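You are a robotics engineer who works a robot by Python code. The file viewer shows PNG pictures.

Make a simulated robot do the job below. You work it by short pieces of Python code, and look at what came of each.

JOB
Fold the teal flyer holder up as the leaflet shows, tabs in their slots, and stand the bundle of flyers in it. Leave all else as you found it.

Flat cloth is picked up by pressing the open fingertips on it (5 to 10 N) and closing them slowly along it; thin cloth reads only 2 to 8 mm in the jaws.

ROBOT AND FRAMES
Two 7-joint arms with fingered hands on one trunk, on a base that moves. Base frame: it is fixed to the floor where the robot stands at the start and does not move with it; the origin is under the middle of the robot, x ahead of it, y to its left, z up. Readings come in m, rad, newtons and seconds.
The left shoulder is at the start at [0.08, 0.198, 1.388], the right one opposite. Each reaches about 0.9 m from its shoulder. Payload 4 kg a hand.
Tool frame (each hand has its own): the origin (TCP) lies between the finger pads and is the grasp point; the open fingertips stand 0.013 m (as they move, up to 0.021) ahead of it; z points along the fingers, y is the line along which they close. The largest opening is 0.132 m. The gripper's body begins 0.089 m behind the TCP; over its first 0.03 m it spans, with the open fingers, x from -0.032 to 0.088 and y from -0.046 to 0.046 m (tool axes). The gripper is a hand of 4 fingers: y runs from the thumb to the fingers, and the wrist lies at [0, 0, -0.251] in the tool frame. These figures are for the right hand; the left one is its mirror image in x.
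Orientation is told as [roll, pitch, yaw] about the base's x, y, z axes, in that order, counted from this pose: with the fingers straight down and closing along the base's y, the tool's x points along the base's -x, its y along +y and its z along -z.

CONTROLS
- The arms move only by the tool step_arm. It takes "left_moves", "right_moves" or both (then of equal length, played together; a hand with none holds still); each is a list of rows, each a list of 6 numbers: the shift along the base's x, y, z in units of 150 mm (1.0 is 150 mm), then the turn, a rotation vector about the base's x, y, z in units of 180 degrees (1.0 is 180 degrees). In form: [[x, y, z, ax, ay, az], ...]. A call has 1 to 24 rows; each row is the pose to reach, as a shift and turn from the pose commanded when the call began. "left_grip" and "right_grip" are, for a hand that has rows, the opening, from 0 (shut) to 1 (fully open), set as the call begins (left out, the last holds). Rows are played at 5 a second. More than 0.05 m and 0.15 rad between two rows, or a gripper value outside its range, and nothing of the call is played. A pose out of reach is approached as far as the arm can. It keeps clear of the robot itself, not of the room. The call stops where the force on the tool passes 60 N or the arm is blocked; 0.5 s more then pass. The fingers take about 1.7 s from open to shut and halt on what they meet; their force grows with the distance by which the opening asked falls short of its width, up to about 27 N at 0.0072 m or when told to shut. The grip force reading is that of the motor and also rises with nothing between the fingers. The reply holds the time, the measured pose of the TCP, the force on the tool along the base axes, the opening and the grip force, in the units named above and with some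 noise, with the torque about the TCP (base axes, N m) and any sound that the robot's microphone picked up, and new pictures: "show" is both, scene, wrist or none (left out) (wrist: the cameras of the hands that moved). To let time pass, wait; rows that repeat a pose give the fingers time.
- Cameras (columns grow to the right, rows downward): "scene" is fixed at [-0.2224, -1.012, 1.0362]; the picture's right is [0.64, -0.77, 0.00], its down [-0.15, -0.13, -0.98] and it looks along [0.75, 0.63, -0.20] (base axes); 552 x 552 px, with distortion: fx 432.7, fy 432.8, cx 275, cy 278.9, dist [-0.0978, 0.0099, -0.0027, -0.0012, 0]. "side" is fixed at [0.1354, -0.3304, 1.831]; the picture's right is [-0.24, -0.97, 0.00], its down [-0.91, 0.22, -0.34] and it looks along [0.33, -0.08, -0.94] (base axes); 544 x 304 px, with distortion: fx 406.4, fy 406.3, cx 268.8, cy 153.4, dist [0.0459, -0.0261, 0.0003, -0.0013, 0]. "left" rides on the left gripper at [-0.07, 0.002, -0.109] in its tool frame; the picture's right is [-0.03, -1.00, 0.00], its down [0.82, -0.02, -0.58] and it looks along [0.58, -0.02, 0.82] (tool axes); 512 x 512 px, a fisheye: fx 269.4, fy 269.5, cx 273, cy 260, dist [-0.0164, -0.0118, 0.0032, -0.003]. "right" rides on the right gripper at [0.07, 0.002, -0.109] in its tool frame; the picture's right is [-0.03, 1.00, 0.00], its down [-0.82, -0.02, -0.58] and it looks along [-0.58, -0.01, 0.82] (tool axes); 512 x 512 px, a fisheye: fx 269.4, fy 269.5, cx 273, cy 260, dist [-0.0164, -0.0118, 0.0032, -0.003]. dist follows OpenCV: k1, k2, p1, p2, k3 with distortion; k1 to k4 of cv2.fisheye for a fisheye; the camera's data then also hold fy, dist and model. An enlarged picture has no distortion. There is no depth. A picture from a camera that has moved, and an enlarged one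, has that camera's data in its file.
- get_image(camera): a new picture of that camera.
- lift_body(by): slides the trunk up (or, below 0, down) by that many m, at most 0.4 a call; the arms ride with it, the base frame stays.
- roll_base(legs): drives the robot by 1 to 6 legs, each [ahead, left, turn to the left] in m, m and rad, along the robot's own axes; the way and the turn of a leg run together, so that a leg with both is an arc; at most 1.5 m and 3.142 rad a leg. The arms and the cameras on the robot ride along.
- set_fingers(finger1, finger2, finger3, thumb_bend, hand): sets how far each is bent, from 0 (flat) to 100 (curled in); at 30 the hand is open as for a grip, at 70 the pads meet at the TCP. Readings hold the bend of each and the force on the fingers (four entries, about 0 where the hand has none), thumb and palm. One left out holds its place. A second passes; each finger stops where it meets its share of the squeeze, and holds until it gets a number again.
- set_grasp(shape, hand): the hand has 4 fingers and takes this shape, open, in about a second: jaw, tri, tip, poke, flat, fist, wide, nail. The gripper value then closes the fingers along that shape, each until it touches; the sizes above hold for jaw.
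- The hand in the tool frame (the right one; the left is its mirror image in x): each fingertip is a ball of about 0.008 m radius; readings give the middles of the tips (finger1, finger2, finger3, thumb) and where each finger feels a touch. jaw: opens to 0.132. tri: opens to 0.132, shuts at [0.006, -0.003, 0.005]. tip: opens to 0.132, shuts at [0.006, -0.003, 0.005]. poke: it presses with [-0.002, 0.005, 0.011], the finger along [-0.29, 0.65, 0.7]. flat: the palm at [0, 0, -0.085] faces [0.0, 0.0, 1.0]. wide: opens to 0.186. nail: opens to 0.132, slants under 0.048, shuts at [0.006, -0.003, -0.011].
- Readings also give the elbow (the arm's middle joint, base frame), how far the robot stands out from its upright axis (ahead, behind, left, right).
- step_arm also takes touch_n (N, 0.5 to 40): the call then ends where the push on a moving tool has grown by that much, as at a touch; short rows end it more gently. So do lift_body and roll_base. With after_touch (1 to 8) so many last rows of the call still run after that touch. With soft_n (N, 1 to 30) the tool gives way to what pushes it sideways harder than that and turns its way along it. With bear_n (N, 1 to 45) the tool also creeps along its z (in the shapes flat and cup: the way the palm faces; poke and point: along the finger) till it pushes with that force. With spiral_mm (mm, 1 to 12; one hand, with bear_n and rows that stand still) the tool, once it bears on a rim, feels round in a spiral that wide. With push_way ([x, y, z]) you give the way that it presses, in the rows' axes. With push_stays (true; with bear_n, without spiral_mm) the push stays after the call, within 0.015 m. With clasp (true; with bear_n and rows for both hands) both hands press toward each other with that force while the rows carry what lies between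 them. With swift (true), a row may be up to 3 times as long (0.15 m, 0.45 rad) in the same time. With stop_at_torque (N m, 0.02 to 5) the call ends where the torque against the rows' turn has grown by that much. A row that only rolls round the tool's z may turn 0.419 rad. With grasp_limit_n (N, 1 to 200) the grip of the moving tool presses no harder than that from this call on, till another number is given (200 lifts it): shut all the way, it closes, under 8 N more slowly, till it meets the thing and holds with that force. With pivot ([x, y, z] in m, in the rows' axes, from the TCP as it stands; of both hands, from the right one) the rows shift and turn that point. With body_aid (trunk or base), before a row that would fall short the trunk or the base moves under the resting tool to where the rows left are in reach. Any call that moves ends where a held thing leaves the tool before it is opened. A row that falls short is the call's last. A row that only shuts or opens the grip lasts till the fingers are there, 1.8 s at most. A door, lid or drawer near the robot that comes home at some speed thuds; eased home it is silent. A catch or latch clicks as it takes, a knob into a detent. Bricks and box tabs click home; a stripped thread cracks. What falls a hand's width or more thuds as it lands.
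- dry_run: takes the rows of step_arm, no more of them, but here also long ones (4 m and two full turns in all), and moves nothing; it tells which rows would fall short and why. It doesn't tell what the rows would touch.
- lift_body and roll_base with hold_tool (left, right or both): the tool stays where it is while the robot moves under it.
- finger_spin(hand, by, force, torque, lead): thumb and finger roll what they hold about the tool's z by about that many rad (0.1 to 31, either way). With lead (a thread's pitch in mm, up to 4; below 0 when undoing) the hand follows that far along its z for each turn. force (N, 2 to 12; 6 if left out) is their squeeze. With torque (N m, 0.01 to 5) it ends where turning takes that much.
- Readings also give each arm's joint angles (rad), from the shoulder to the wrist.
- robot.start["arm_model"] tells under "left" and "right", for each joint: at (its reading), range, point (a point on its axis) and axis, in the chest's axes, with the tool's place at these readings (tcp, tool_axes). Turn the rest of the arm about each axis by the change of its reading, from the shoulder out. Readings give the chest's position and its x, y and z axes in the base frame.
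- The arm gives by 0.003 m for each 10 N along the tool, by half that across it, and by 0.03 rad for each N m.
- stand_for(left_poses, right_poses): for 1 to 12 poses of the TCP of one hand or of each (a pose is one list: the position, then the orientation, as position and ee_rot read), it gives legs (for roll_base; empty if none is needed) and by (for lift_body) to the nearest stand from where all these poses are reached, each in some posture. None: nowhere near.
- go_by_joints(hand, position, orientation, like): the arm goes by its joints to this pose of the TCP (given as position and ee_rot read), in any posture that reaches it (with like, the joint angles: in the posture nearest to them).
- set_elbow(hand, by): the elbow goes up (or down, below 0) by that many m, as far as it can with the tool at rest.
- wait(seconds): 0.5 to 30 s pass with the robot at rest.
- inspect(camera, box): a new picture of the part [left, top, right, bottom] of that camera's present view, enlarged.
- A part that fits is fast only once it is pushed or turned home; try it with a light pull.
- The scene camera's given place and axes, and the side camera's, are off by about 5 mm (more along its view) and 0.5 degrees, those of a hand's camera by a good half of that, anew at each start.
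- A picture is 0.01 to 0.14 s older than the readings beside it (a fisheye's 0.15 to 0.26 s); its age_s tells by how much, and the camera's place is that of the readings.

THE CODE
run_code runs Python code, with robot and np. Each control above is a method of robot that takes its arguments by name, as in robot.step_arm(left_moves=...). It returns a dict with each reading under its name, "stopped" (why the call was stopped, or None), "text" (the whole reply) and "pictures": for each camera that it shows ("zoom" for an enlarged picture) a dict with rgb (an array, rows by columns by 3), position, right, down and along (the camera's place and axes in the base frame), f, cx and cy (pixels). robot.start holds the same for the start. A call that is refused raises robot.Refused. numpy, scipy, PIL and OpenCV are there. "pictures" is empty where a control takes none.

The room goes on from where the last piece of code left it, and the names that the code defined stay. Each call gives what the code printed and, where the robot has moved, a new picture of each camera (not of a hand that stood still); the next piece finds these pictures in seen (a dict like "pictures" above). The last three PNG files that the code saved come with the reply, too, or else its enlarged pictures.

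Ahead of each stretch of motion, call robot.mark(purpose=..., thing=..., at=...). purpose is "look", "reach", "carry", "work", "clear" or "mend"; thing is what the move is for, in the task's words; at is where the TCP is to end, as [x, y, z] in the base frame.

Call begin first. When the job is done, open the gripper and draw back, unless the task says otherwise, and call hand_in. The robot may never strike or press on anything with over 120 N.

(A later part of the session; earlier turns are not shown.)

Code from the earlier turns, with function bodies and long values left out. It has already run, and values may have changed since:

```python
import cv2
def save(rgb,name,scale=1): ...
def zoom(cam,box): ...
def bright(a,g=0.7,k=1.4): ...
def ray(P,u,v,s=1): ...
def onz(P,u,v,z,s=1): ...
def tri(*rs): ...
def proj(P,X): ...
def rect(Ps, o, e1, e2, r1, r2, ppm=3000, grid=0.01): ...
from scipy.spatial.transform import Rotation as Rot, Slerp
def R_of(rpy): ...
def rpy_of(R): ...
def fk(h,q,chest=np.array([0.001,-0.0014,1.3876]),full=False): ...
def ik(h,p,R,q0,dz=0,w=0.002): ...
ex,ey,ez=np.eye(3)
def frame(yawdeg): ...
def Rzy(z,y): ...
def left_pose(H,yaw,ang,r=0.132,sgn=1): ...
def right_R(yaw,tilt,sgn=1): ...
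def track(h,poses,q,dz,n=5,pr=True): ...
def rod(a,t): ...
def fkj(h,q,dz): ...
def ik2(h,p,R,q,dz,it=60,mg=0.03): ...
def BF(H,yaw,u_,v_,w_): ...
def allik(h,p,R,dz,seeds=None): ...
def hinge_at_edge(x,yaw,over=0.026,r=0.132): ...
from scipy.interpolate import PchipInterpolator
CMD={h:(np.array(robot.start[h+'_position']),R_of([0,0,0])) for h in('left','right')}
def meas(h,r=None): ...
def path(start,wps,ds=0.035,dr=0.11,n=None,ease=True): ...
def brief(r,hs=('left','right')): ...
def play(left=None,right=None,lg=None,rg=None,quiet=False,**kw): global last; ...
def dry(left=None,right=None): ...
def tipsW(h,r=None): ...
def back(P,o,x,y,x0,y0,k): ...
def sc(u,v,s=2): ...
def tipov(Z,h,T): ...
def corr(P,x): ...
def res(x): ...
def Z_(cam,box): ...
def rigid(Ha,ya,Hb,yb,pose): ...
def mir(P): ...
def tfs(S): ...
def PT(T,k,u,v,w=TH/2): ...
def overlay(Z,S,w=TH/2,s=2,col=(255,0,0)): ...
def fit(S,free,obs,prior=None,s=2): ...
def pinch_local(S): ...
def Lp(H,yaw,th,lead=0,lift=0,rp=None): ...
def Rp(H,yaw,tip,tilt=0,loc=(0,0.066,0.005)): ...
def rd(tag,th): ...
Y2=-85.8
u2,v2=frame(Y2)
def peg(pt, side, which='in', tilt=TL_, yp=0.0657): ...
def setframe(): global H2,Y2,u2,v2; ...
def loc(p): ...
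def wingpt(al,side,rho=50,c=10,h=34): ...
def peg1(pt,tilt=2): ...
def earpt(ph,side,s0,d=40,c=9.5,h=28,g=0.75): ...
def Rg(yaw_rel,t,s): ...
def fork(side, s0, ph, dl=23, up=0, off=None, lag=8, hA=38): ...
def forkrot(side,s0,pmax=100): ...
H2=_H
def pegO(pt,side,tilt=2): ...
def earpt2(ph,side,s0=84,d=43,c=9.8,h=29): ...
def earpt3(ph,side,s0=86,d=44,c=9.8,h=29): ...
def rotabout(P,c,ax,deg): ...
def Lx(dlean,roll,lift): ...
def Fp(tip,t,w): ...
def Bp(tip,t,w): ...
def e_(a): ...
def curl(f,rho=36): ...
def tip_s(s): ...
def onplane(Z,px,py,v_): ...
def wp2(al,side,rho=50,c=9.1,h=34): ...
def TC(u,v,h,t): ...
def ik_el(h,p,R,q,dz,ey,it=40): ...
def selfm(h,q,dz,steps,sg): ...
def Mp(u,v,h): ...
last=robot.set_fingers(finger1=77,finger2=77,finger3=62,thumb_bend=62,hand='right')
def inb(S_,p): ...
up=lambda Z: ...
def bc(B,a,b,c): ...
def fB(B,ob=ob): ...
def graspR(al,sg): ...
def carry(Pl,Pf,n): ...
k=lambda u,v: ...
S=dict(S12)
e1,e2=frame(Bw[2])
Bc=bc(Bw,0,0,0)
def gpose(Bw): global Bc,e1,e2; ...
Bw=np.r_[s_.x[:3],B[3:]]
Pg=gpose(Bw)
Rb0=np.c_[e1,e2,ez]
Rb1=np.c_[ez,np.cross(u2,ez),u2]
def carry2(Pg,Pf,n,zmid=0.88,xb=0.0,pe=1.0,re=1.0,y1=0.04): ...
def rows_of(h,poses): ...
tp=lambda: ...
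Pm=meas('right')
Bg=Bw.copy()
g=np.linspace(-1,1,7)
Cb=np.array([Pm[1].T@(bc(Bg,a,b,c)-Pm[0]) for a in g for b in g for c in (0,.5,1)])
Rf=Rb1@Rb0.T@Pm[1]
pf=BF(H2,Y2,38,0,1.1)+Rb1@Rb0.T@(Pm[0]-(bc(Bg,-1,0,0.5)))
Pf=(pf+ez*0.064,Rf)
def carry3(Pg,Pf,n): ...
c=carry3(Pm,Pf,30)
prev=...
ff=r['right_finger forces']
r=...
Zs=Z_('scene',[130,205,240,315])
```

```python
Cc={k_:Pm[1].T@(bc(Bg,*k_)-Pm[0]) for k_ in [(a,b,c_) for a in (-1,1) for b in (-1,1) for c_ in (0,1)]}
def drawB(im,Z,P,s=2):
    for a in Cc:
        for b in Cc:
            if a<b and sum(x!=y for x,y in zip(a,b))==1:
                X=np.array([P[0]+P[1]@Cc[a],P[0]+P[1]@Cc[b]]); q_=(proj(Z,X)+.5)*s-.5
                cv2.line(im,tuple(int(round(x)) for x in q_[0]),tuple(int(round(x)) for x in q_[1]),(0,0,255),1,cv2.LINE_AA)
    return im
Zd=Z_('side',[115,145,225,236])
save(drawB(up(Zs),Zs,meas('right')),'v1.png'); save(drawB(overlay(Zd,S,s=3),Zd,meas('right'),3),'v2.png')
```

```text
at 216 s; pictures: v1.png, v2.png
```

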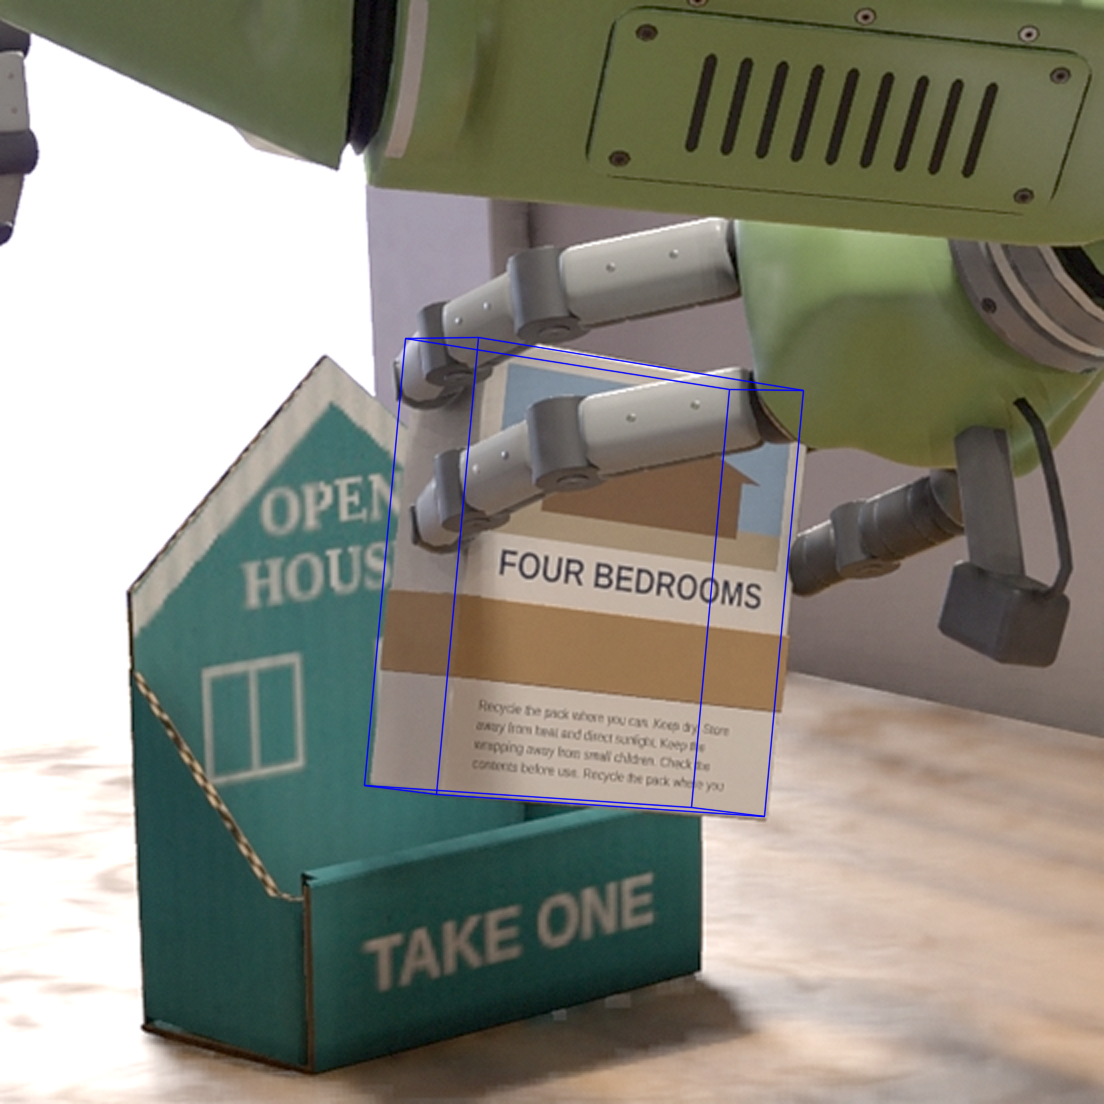

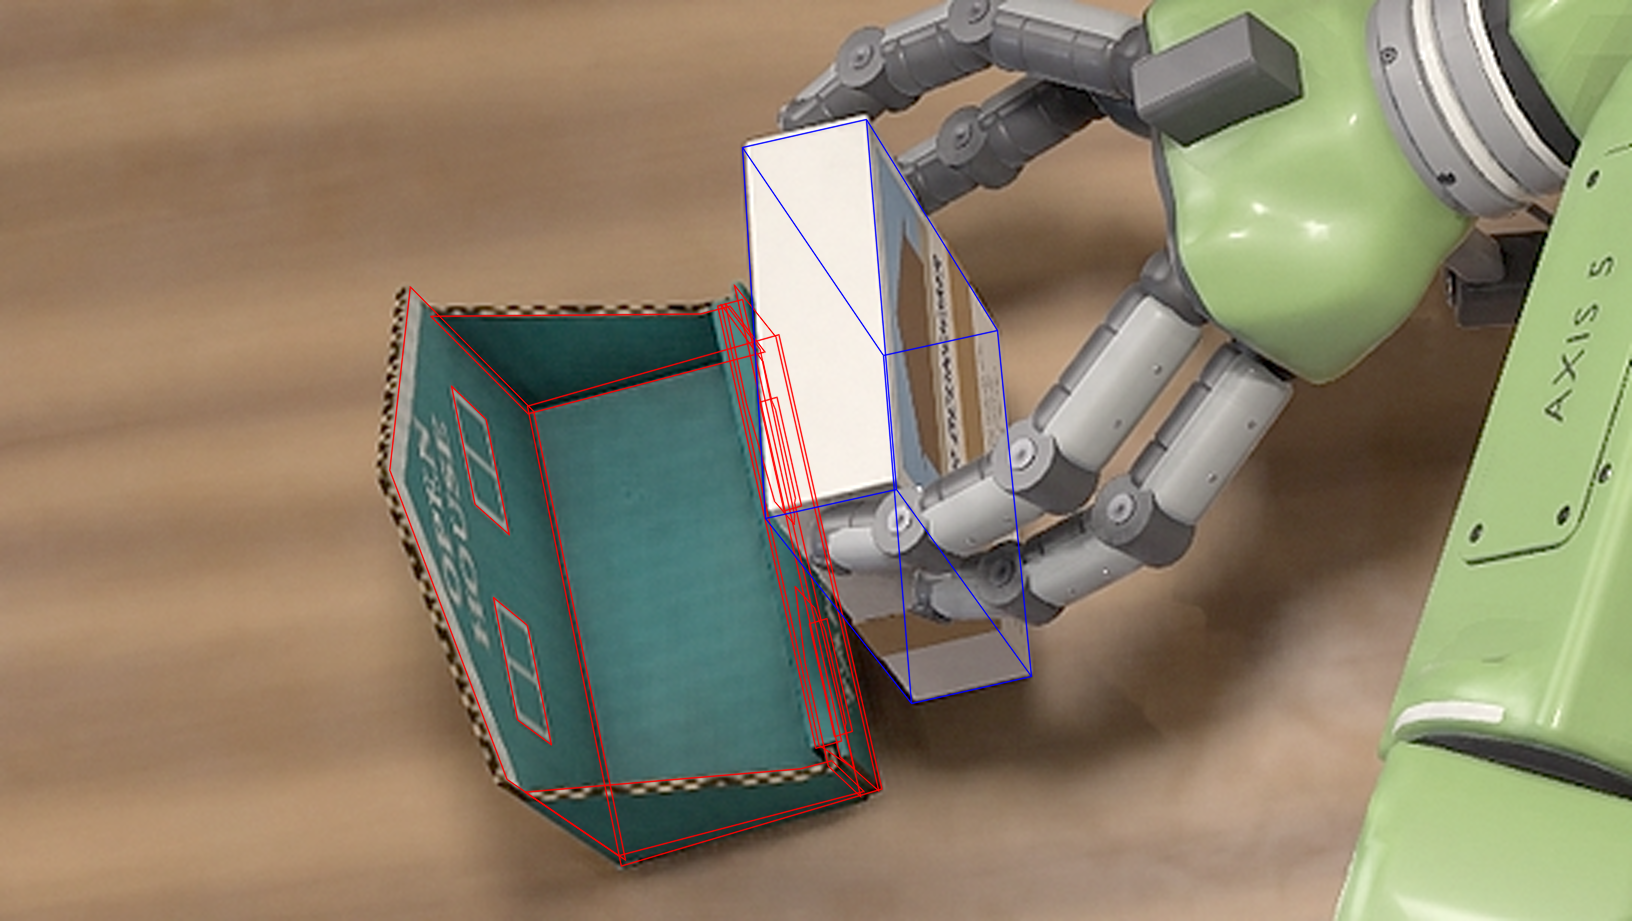

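```python
pr=c[26:29]+[(pf+ez*0.061+u2*0.003,Rf)]+[(pf+ez*d/1000,Rf) for d in (48,32,18,9)]
for p,R in pr:
    X=np.array([loc(x) for x in p+Cb@R.T]); print(np.round(X.min(0)),np.round(X.max(0)))
r=play(right=pr)
if not r['stopped']:
    print('Fz before',r['right_contact_force'])
    r=play(right=[(pf+ez*d/1000,Rf) for d in (6,3,1,-1,-3,-5)],touch_n=2.5)
P=meas('right'); X=np.array([loc(x) for x in P[0]+Cb@P[1].T]); print(np.round(X.min(0),1),np.round(X.max(0),1)); print([np.round(loc(p),1).tolist() for p in tipsW('right')])
Zs=Z_('scene',[130,230,220,320]); Zd=Z_('side',[115,158,205,236])
save(drawB(up(Zs),Zs,P),'v1.png'); save(drawB(overlay(Zd,S,s=3),Zd,P,3),'v2.png')
```

```text
[ 74. -58.  61.] [112.  55. 182.]
[ 59. -50.  66.] [ 90.  52. 177.]
[ 41. -49.  66.] [ 71.  51. 176.]
[ 26. -50.  62.] [ 56.  50. 172.]
[ 23. -50.  49.] [ 53.  50. 159.]
[ 23. -50.  33.] [ 53.  50. 143.]
[ 23. -50.  19.] [ 53.  50. 129.]
[ 23. -50.  10.] [ 53.  50. 120.]
t 218.4 stopped: None
  right [ 0.444  -0.1082  0.8349] rot [ 0.    -1.223  1.622] F [-0.5, -0.6, -2.3] T [-0.06, -0.01, -0.02] w 0.0947 ff [14.3, 12.5, 14.4, 0.0, 12.6, 0.0] q [ 0.38 -0.1   0.74  0.73  2.04 -2.41 -2.58]
  > right_touch: [[0.018, 0.0505, 0.0056], [-0.0179, 0.0503, 0.0061], [-0.019, -0.0499, 0.0053], [0.019, -0.0497, 0.0063]]
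  > right joints allow a turn about the tool's z of: [5.934, -0.524]
  > stops so far: 2
Fz before [-0.5, -0.6, -2.3]
t 219.8 stopped: stopped in row 5 (right hand): the force on the tool changed by as much as was asked; the commanded pose now lies on the row's line, as far along as the tool got
  right [ 0.4449 -0.1089  0.8286] rot [-0.006 -1.221  1.626] F [-0.1, 0.1, -1.2] T [0.03, -0.04, -0.04] w 0.0947 ff [14.5, 12.6, 14.3, 0.0, 12.6, 0.0] q [ 0.38 -0.09  0.72  0.72  2.02 -2.4  -2.61]
  > right_touch: [[0.0196, 0.0509, 0.0043], [-0.0183, 0.0506, 0.0067], [-0.0196, -0.0501, 0.0043], [0.019, -0.0487, 0.0057]]
  > right joints allow a turn about the tool's z of: [5.934, -0.524]
  > stops so far: 2
  > stopped in row 5 (right hand): the force on the tool changed by as much as was asked; the commanded pose now lies on the row's line, as far along as the tool got
[ 22.4 -49.3   2.7] [ 53.3  50.3 112.5]
[[49.7, -55.5, 67.6], [37.3, -54.4, 101.5], [37.8, 56.1, 102.1], [49.5, 55.6, 66.4]]
at 220 s; pictures: scene, right, side, v1.png, v2.png
```

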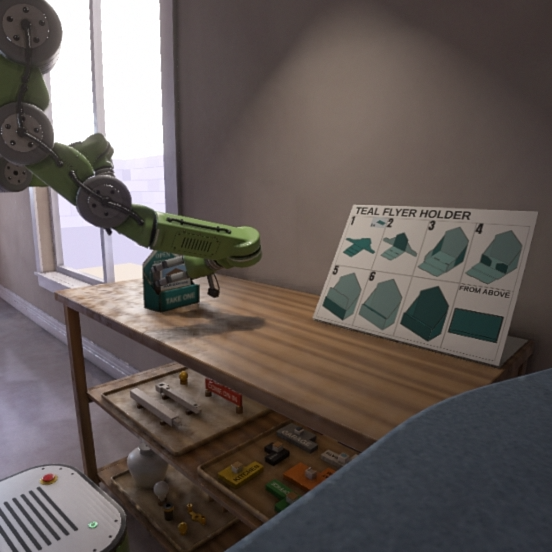

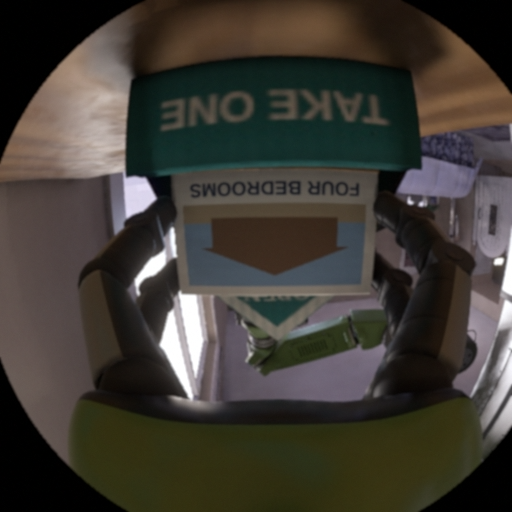

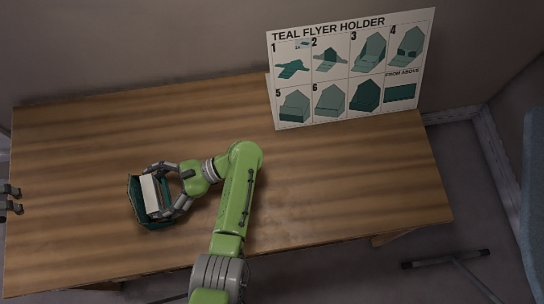

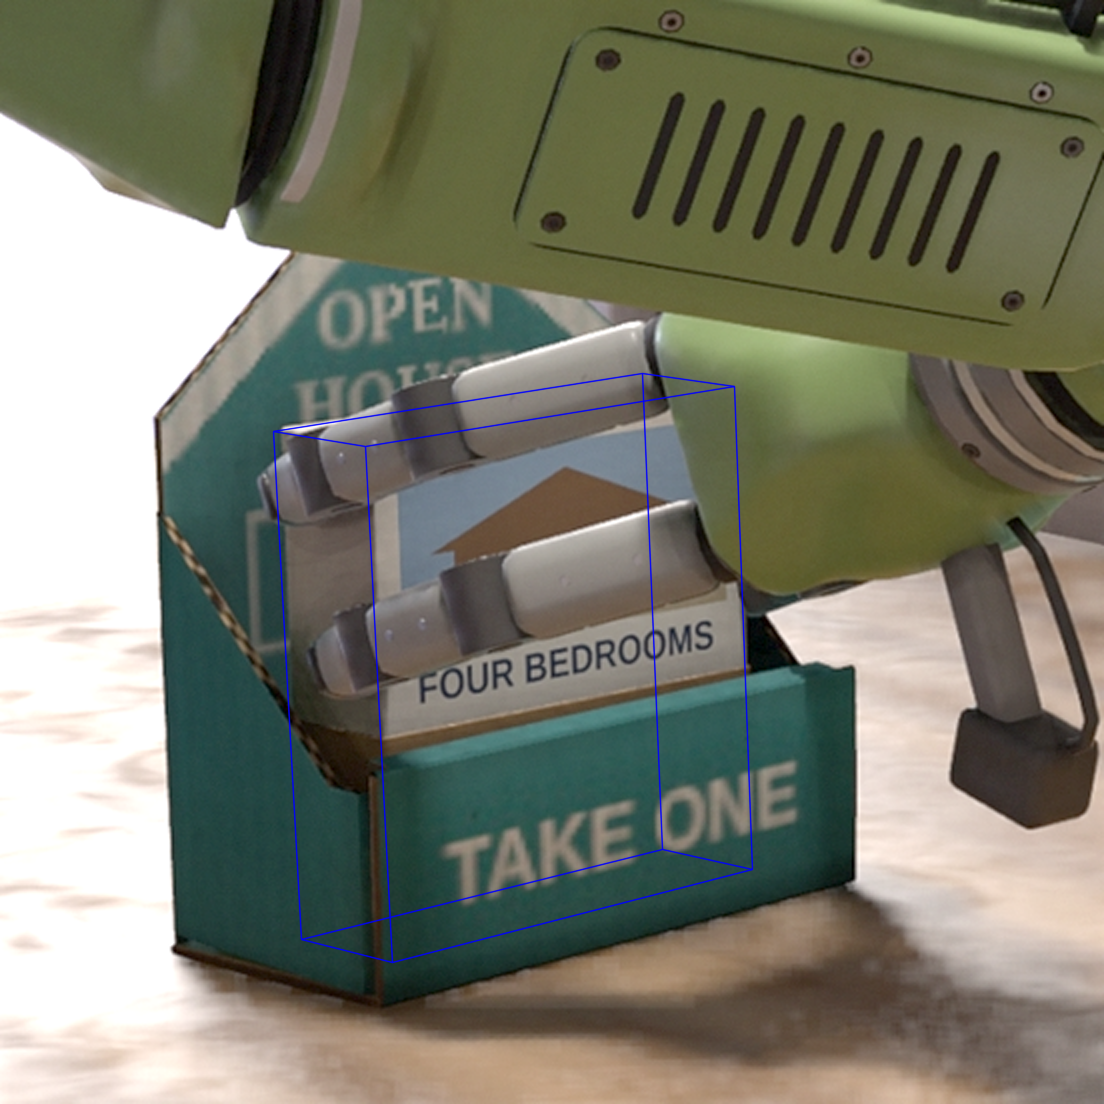

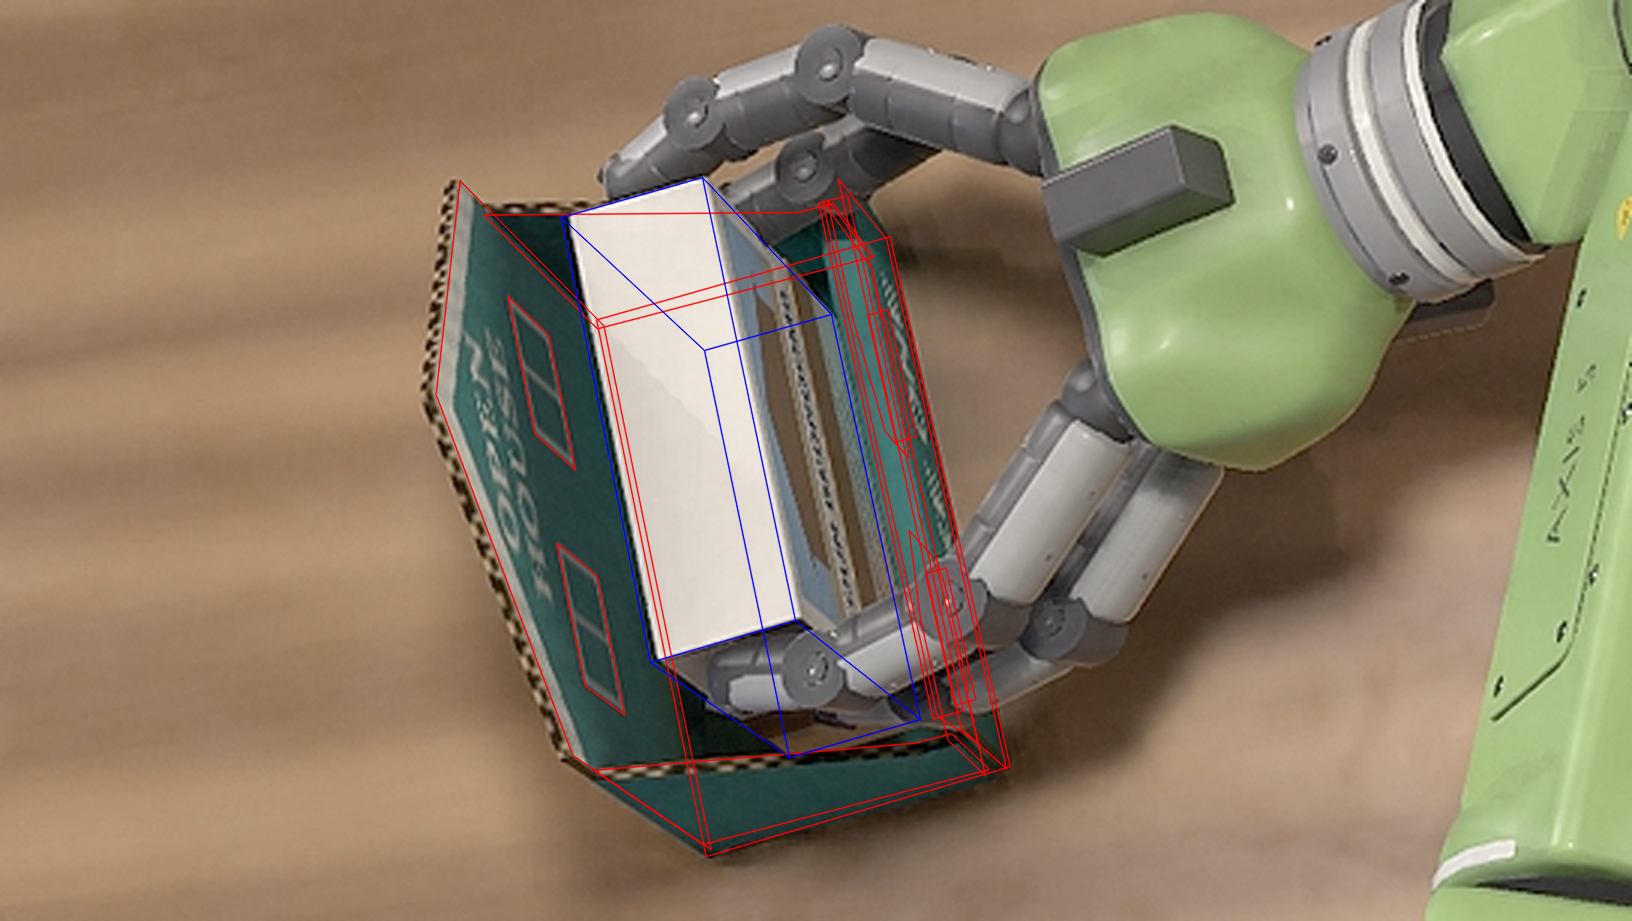

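```python
P=CMD['right']
Pa=(P[0]-P[1][:,2]*0.03+ez*0.006,P[1]); Pb=(P[0]-P[1][:,2]*0.075+ez*0.02,P[1]); Pe=(np.array([0.452,-0.28,0.915]),P[1])
out=path(P,[Pa,Pb,Pe],ds=0.03)
t=robot.dry_run(right_moves=rows_of('right',out))['text']; print(t,[np.round(loc(p[0])).tolist() for p in out])
if 'every row is in reach' in t:
    robot.mark(purpose='clear',thing='bundle of flyers',at=[float(x) for x in Pe[0]])
    r=play(right=[P],rg=0.86)
    print([np.round(loc(p),1).tolist() for p in tipsW('right')])
    if max(r['right_finger forces'])<0.5:
        r=play(right=out[:3])
        if not r['stopped']:
            CMD['left']=meas('left')
            r=play(left=[CMD['left']]*len(out[3:]),right=out[3:],lg=1.0,rg=1.0)
Zs=Z_('scene',[130,232,220,322]); Zd=Z_('side',[115,165,195,236])
save(up(Zs),'v1.png'); save(cv2.resize(bright(Zd['rgb']),None,fx=3,fy=3,interpolation=cv2.INTER_CUBIC),'v2.png')
```

```text
right hand would fall short: row 7, 8 (row 7: joint 4, 6 at its end (1 is at the shoulder); short by 0.018 m and 0.0 rad; the last pose is in reach with the trunk moved by 0.05 m; with body_aid the robot looks for a place from which the rows are in reach)
right fingertips at the last pose, as now bent (base frame): [[0.395, -0.285, 0.896], [0.395, -0.272, 0.929], [0.505, -0.267, 0.93], [0.505, -0.279, 0.895]] [[64.0, 1.0, 95.0], [84.0, 1.0, 107.0], [106.0, 1.0, 124.0], [130.0, 1.0, 138.0], [156.0, 0.0, 150.0], [180.0, 0.0, 161.0], [203.0, -0.0, 168.0], [220.0, -1.0, 173.0]]
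at 220 s; pictures: scene, side, v1.png, v2.png
```

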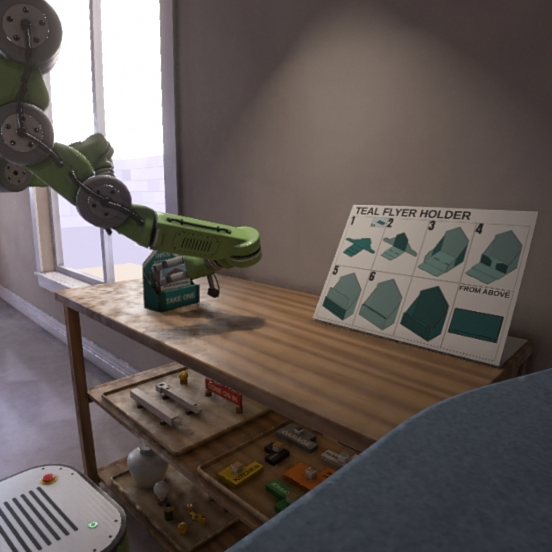

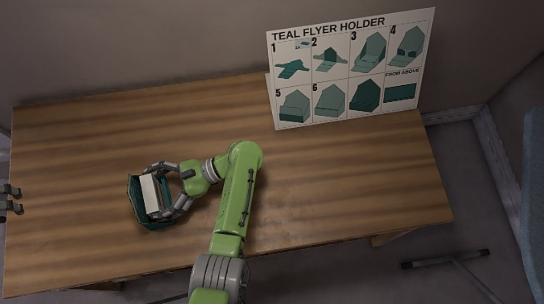

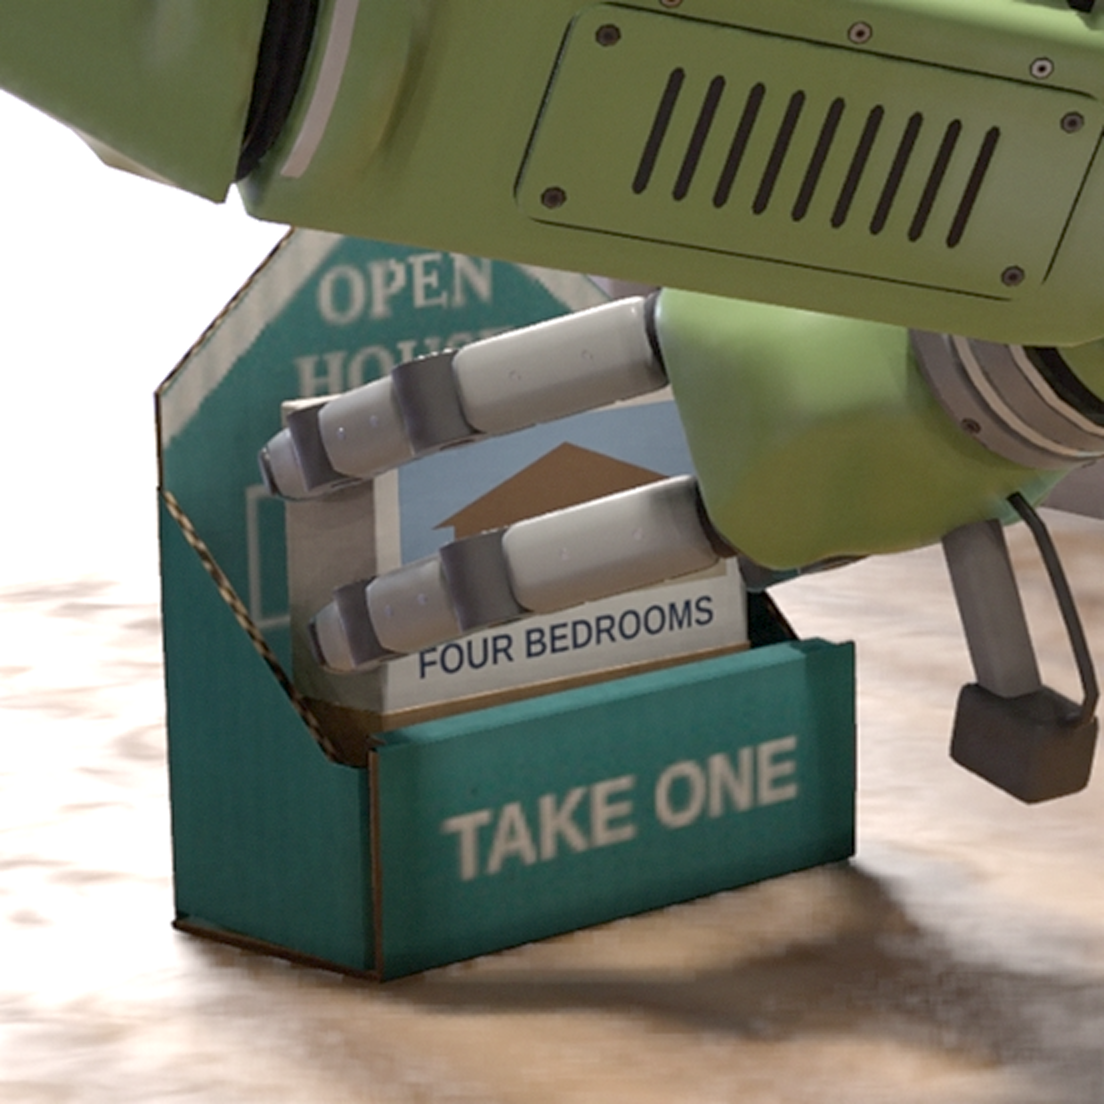

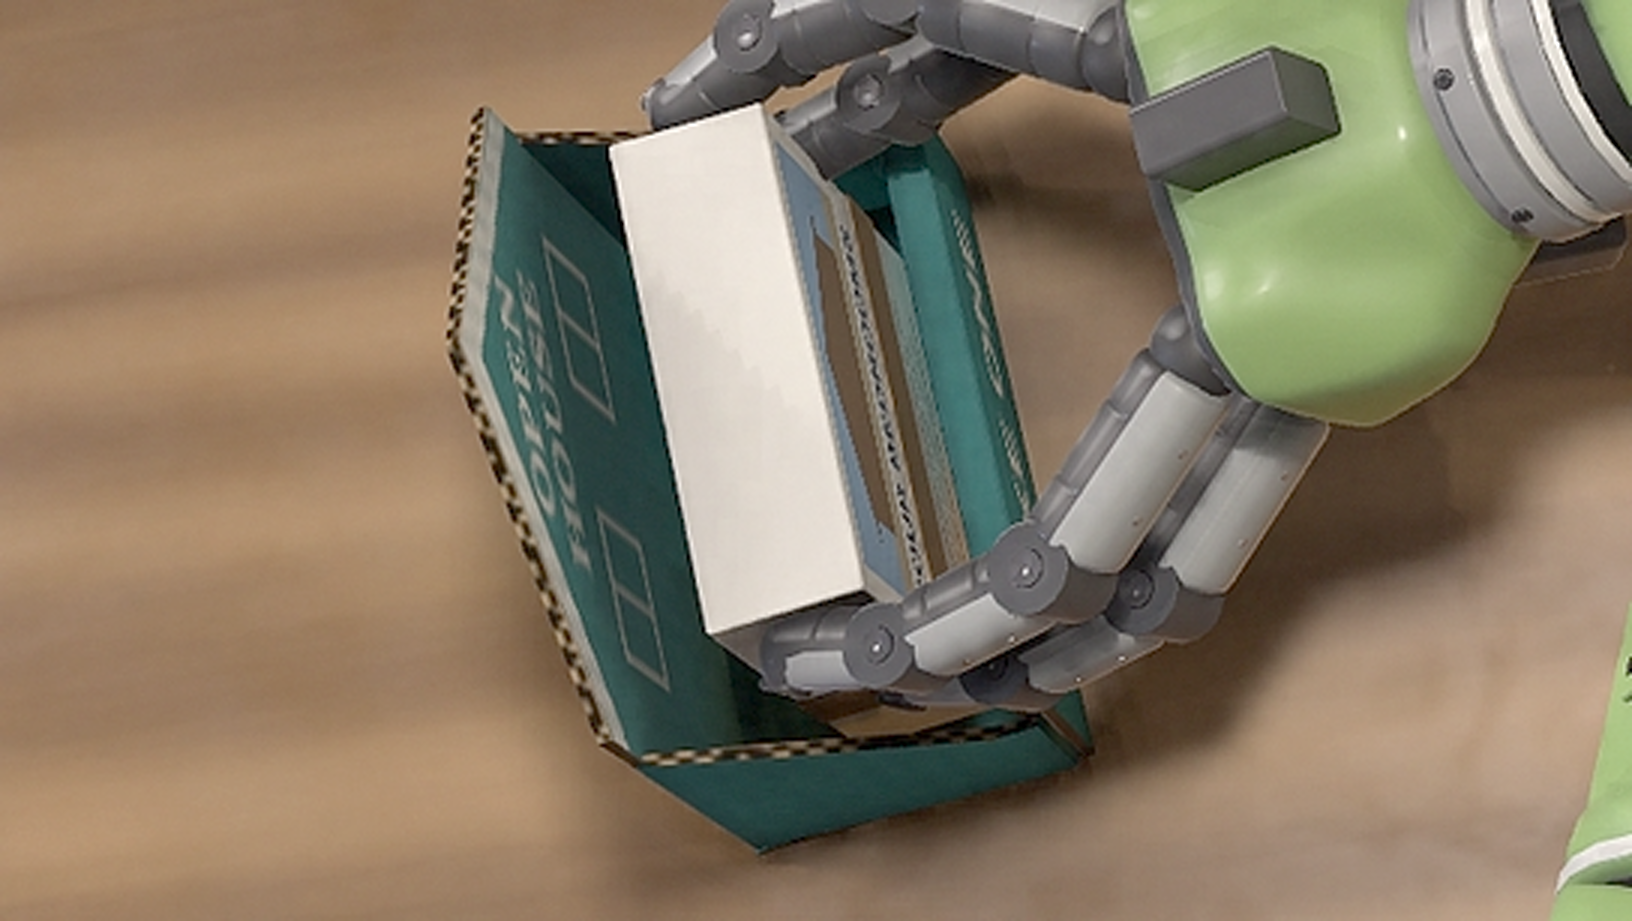

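```python
Pa=(P[0]-P[1][:,2]*0.03+ez*0.004,P[1]); Pb=(P[0]-P[1][:,2]*0.075+ez*0.004,P[1]); Pe=(np.array([0.452,-0.28,0.868]),P[1])
out=path(P,[Pa,Pb,Pe],ds=0.03)
t=robot.dry_run(right_moves=rows_of('right',out))['text']; print(t,[np.round(loc(p[0])).tolist() for p in out])
if 'every row is in reach' in t:
    robot.mark(purpose='clear',thing='bundle of flyers',at=[float(x) for x in Pe[0]])
    r=play(right=[P],rg=0.86)
    print([np.round(loc(p),1).tolist() for p in tipsW('right')])
    if max(r['right_finger forces'])<0.5:
        r=play(right=out[:3])
        if not r['stopped']:
            CMD['left']=meas('left')
            r=play(left=[CMD['left']]*len(out[3:]),right=out[3:],lg=1.0,rg=1.0)
Zs=Z_('scene',[130,232,220,322]); Zd=Z_('side',[115,165,195,236])
save(up(Zs),'v1.png'); save(cv2.resize(bright(Zd['rgb']),None,fx=3,fy=3,interpolation=cv2.INTER_CUBIC),'v2.png')
```

```text
every row is in reach
right fingertips at the last pose, as now bent (base frame): [[0.395, -0.285, 0.849], [0.395, -0.272, 0.882], [0.505, -0.267, 0.883], [0.505, -0.279, 0.848]] [[63.0, 1.0, 94.0], [83.0, 1.0, 103.0], [106.0, 1.0, 113.0], [131.0, 1.0, 118.0], [157.0, 0.0, 122.0], [182.0, 0.0, 124.0], [203.0, -0.0, 126.0], [220.0, -1.0, 126.0]]
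t 221.6 stopped: None
  right [ 0.4438 -0.1096  0.8289] rot [ 0.    -1.22   1.622] F [-0.5, 0.8, 0.0] T [-0.04, -0.02, 0.0] w 0.1137 ff [0.0, 0.0, 0.1, 0.0, 0.0, 0.1] q [ 0.37 -0.09  0.72  0.72  2.02 -2.4  -2.61]
  > right joints allow a turn about the tool's z of: [5.934, -0.524]
  > stops so far: 2
[[50.9, -63.8, 67.1], [38.1, -63.3, 101.2], [37.3, 64.8, 101.4], [50.6, 65.2, 67.1]]
t 222.7 stopped: None
  right [ 0.4471 -0.1661  0.8555] rot [-0.002 -1.22   1.623] F [-0.3, 0.4, 0.0] T [-0.02, 0.04, 0.02] w 0.114 ff [0.0, 0.0, 0.0, 0.1, 0.0, 0.0] q [ 0.5  -0.04  0.82  0.59  2.18 -2.65 -2.45]
  > right joints allow a turn about the tool's z of: [5.76, -0.873]
  > stops so far: 2
t 224.7 stopped: None
  left [0.4631 0.189  0.9302] rot [ 0.333  0.01  -3.066] F [0.4, -0.6, 0.1] T [-0.01, 0.01, -0.02] w 0.1312 ff [0.1, 0.1, 0.1, 0.0, 0.0, 0.0] q [ 0.2  -0.46  1.42  1.01  1.41 -2.58 -0.5 ]
  right [ 0.453  -0.2807  0.8672] rot [ 0.    -1.22   1.622] F [1.1, 0.5, 0.2] T [0.02, 0.01, 0.03] w 0.1319 ff [0.0, 0.0, 0.1, 0.1, 0.0, 0.0] q [ 0.7   0.37  0.69  0.15  2.22 -2.88 -2.5 ]
  > left joints allow a turn about the tool's z of: [2.793, -3.665]
  > right joints allow a turn about the tool's z of: [5.585, -0.349]
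  > stops so far: 2
at 225 s; pictures: scene, right, left, side, v1.png, v2.png
```

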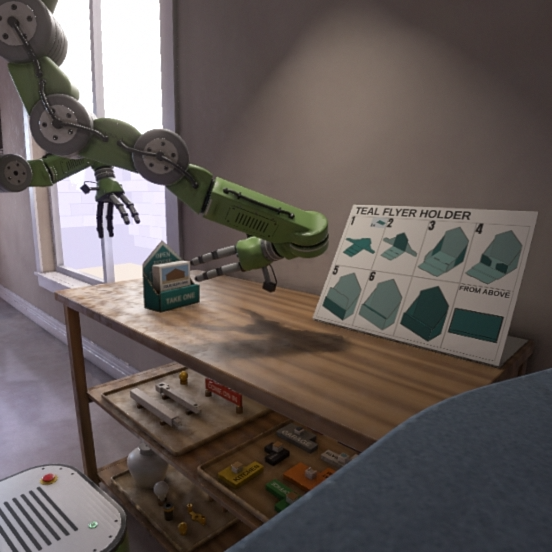

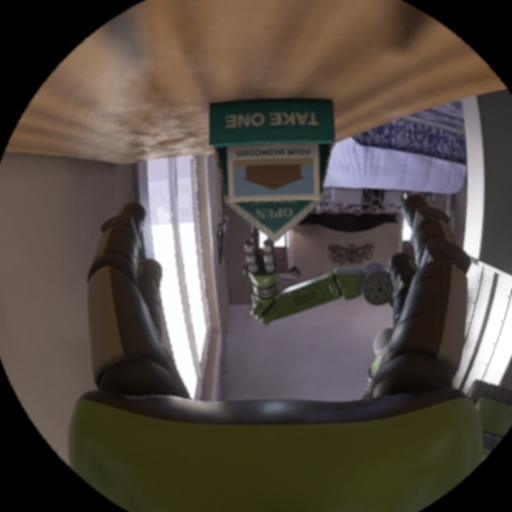

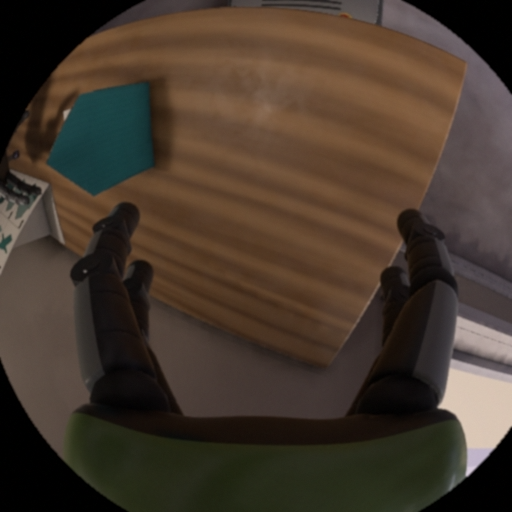

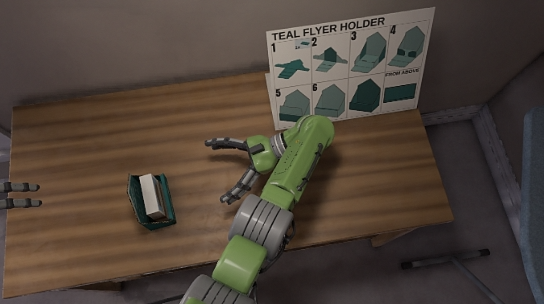

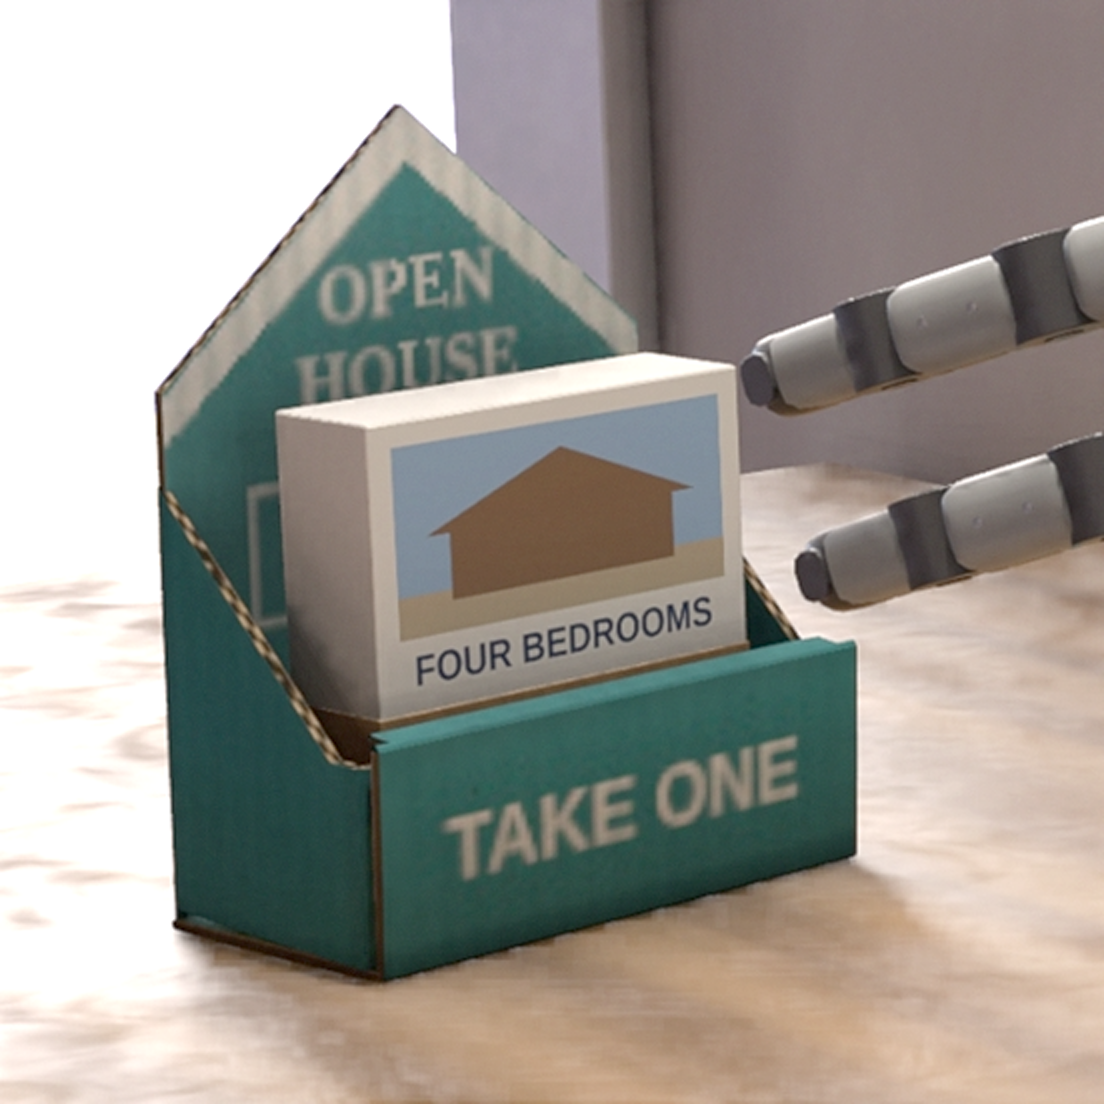

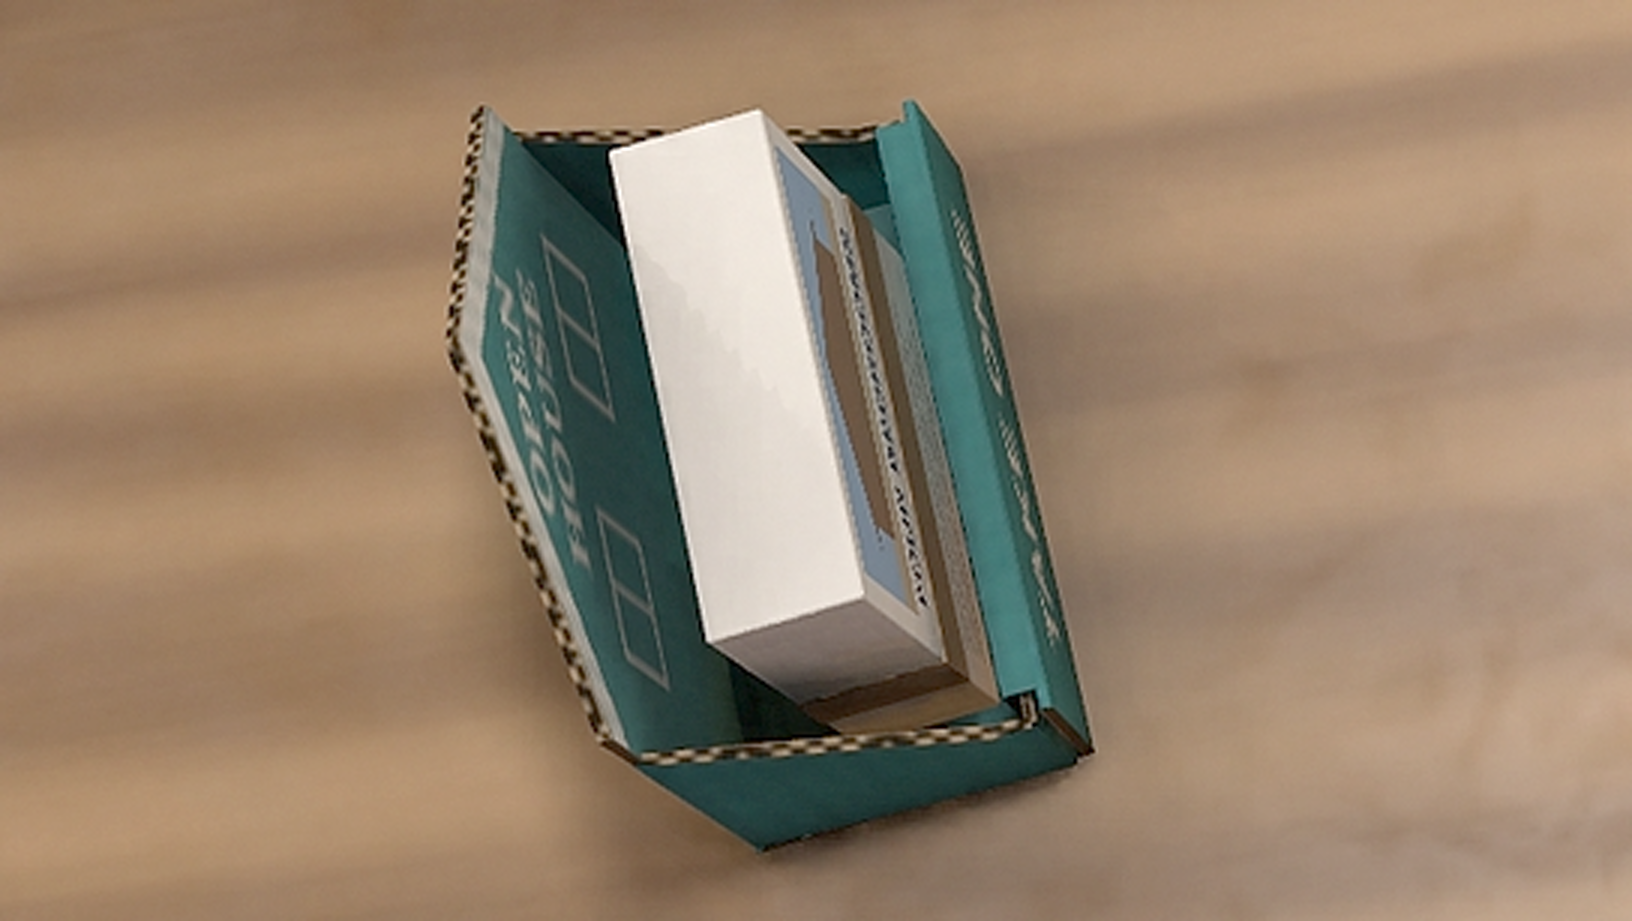

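```python
r=robot.wait(seconds=2); print([l for l in r['text'].split('\n') if 'heard' in l])
a=robot.get_image(camera='scene')['pictures']['scene']['rgb']; b=robot.get_image(camera='side')['pictures']['side']['rgb']
save(np.hstack([robot.start['pictures']['scene']['rgb'],a]),'v1.png',1.5)
save(up(Z_('scene',[310,200,540,370])),'v2.png')
save(up(Z_('right',[200,90,345,245]))[::-1,::-1],'v3.png')
```

```text
[]
at 227 s; pictures: scene, side, v1.png, v2.png, v3.png
```

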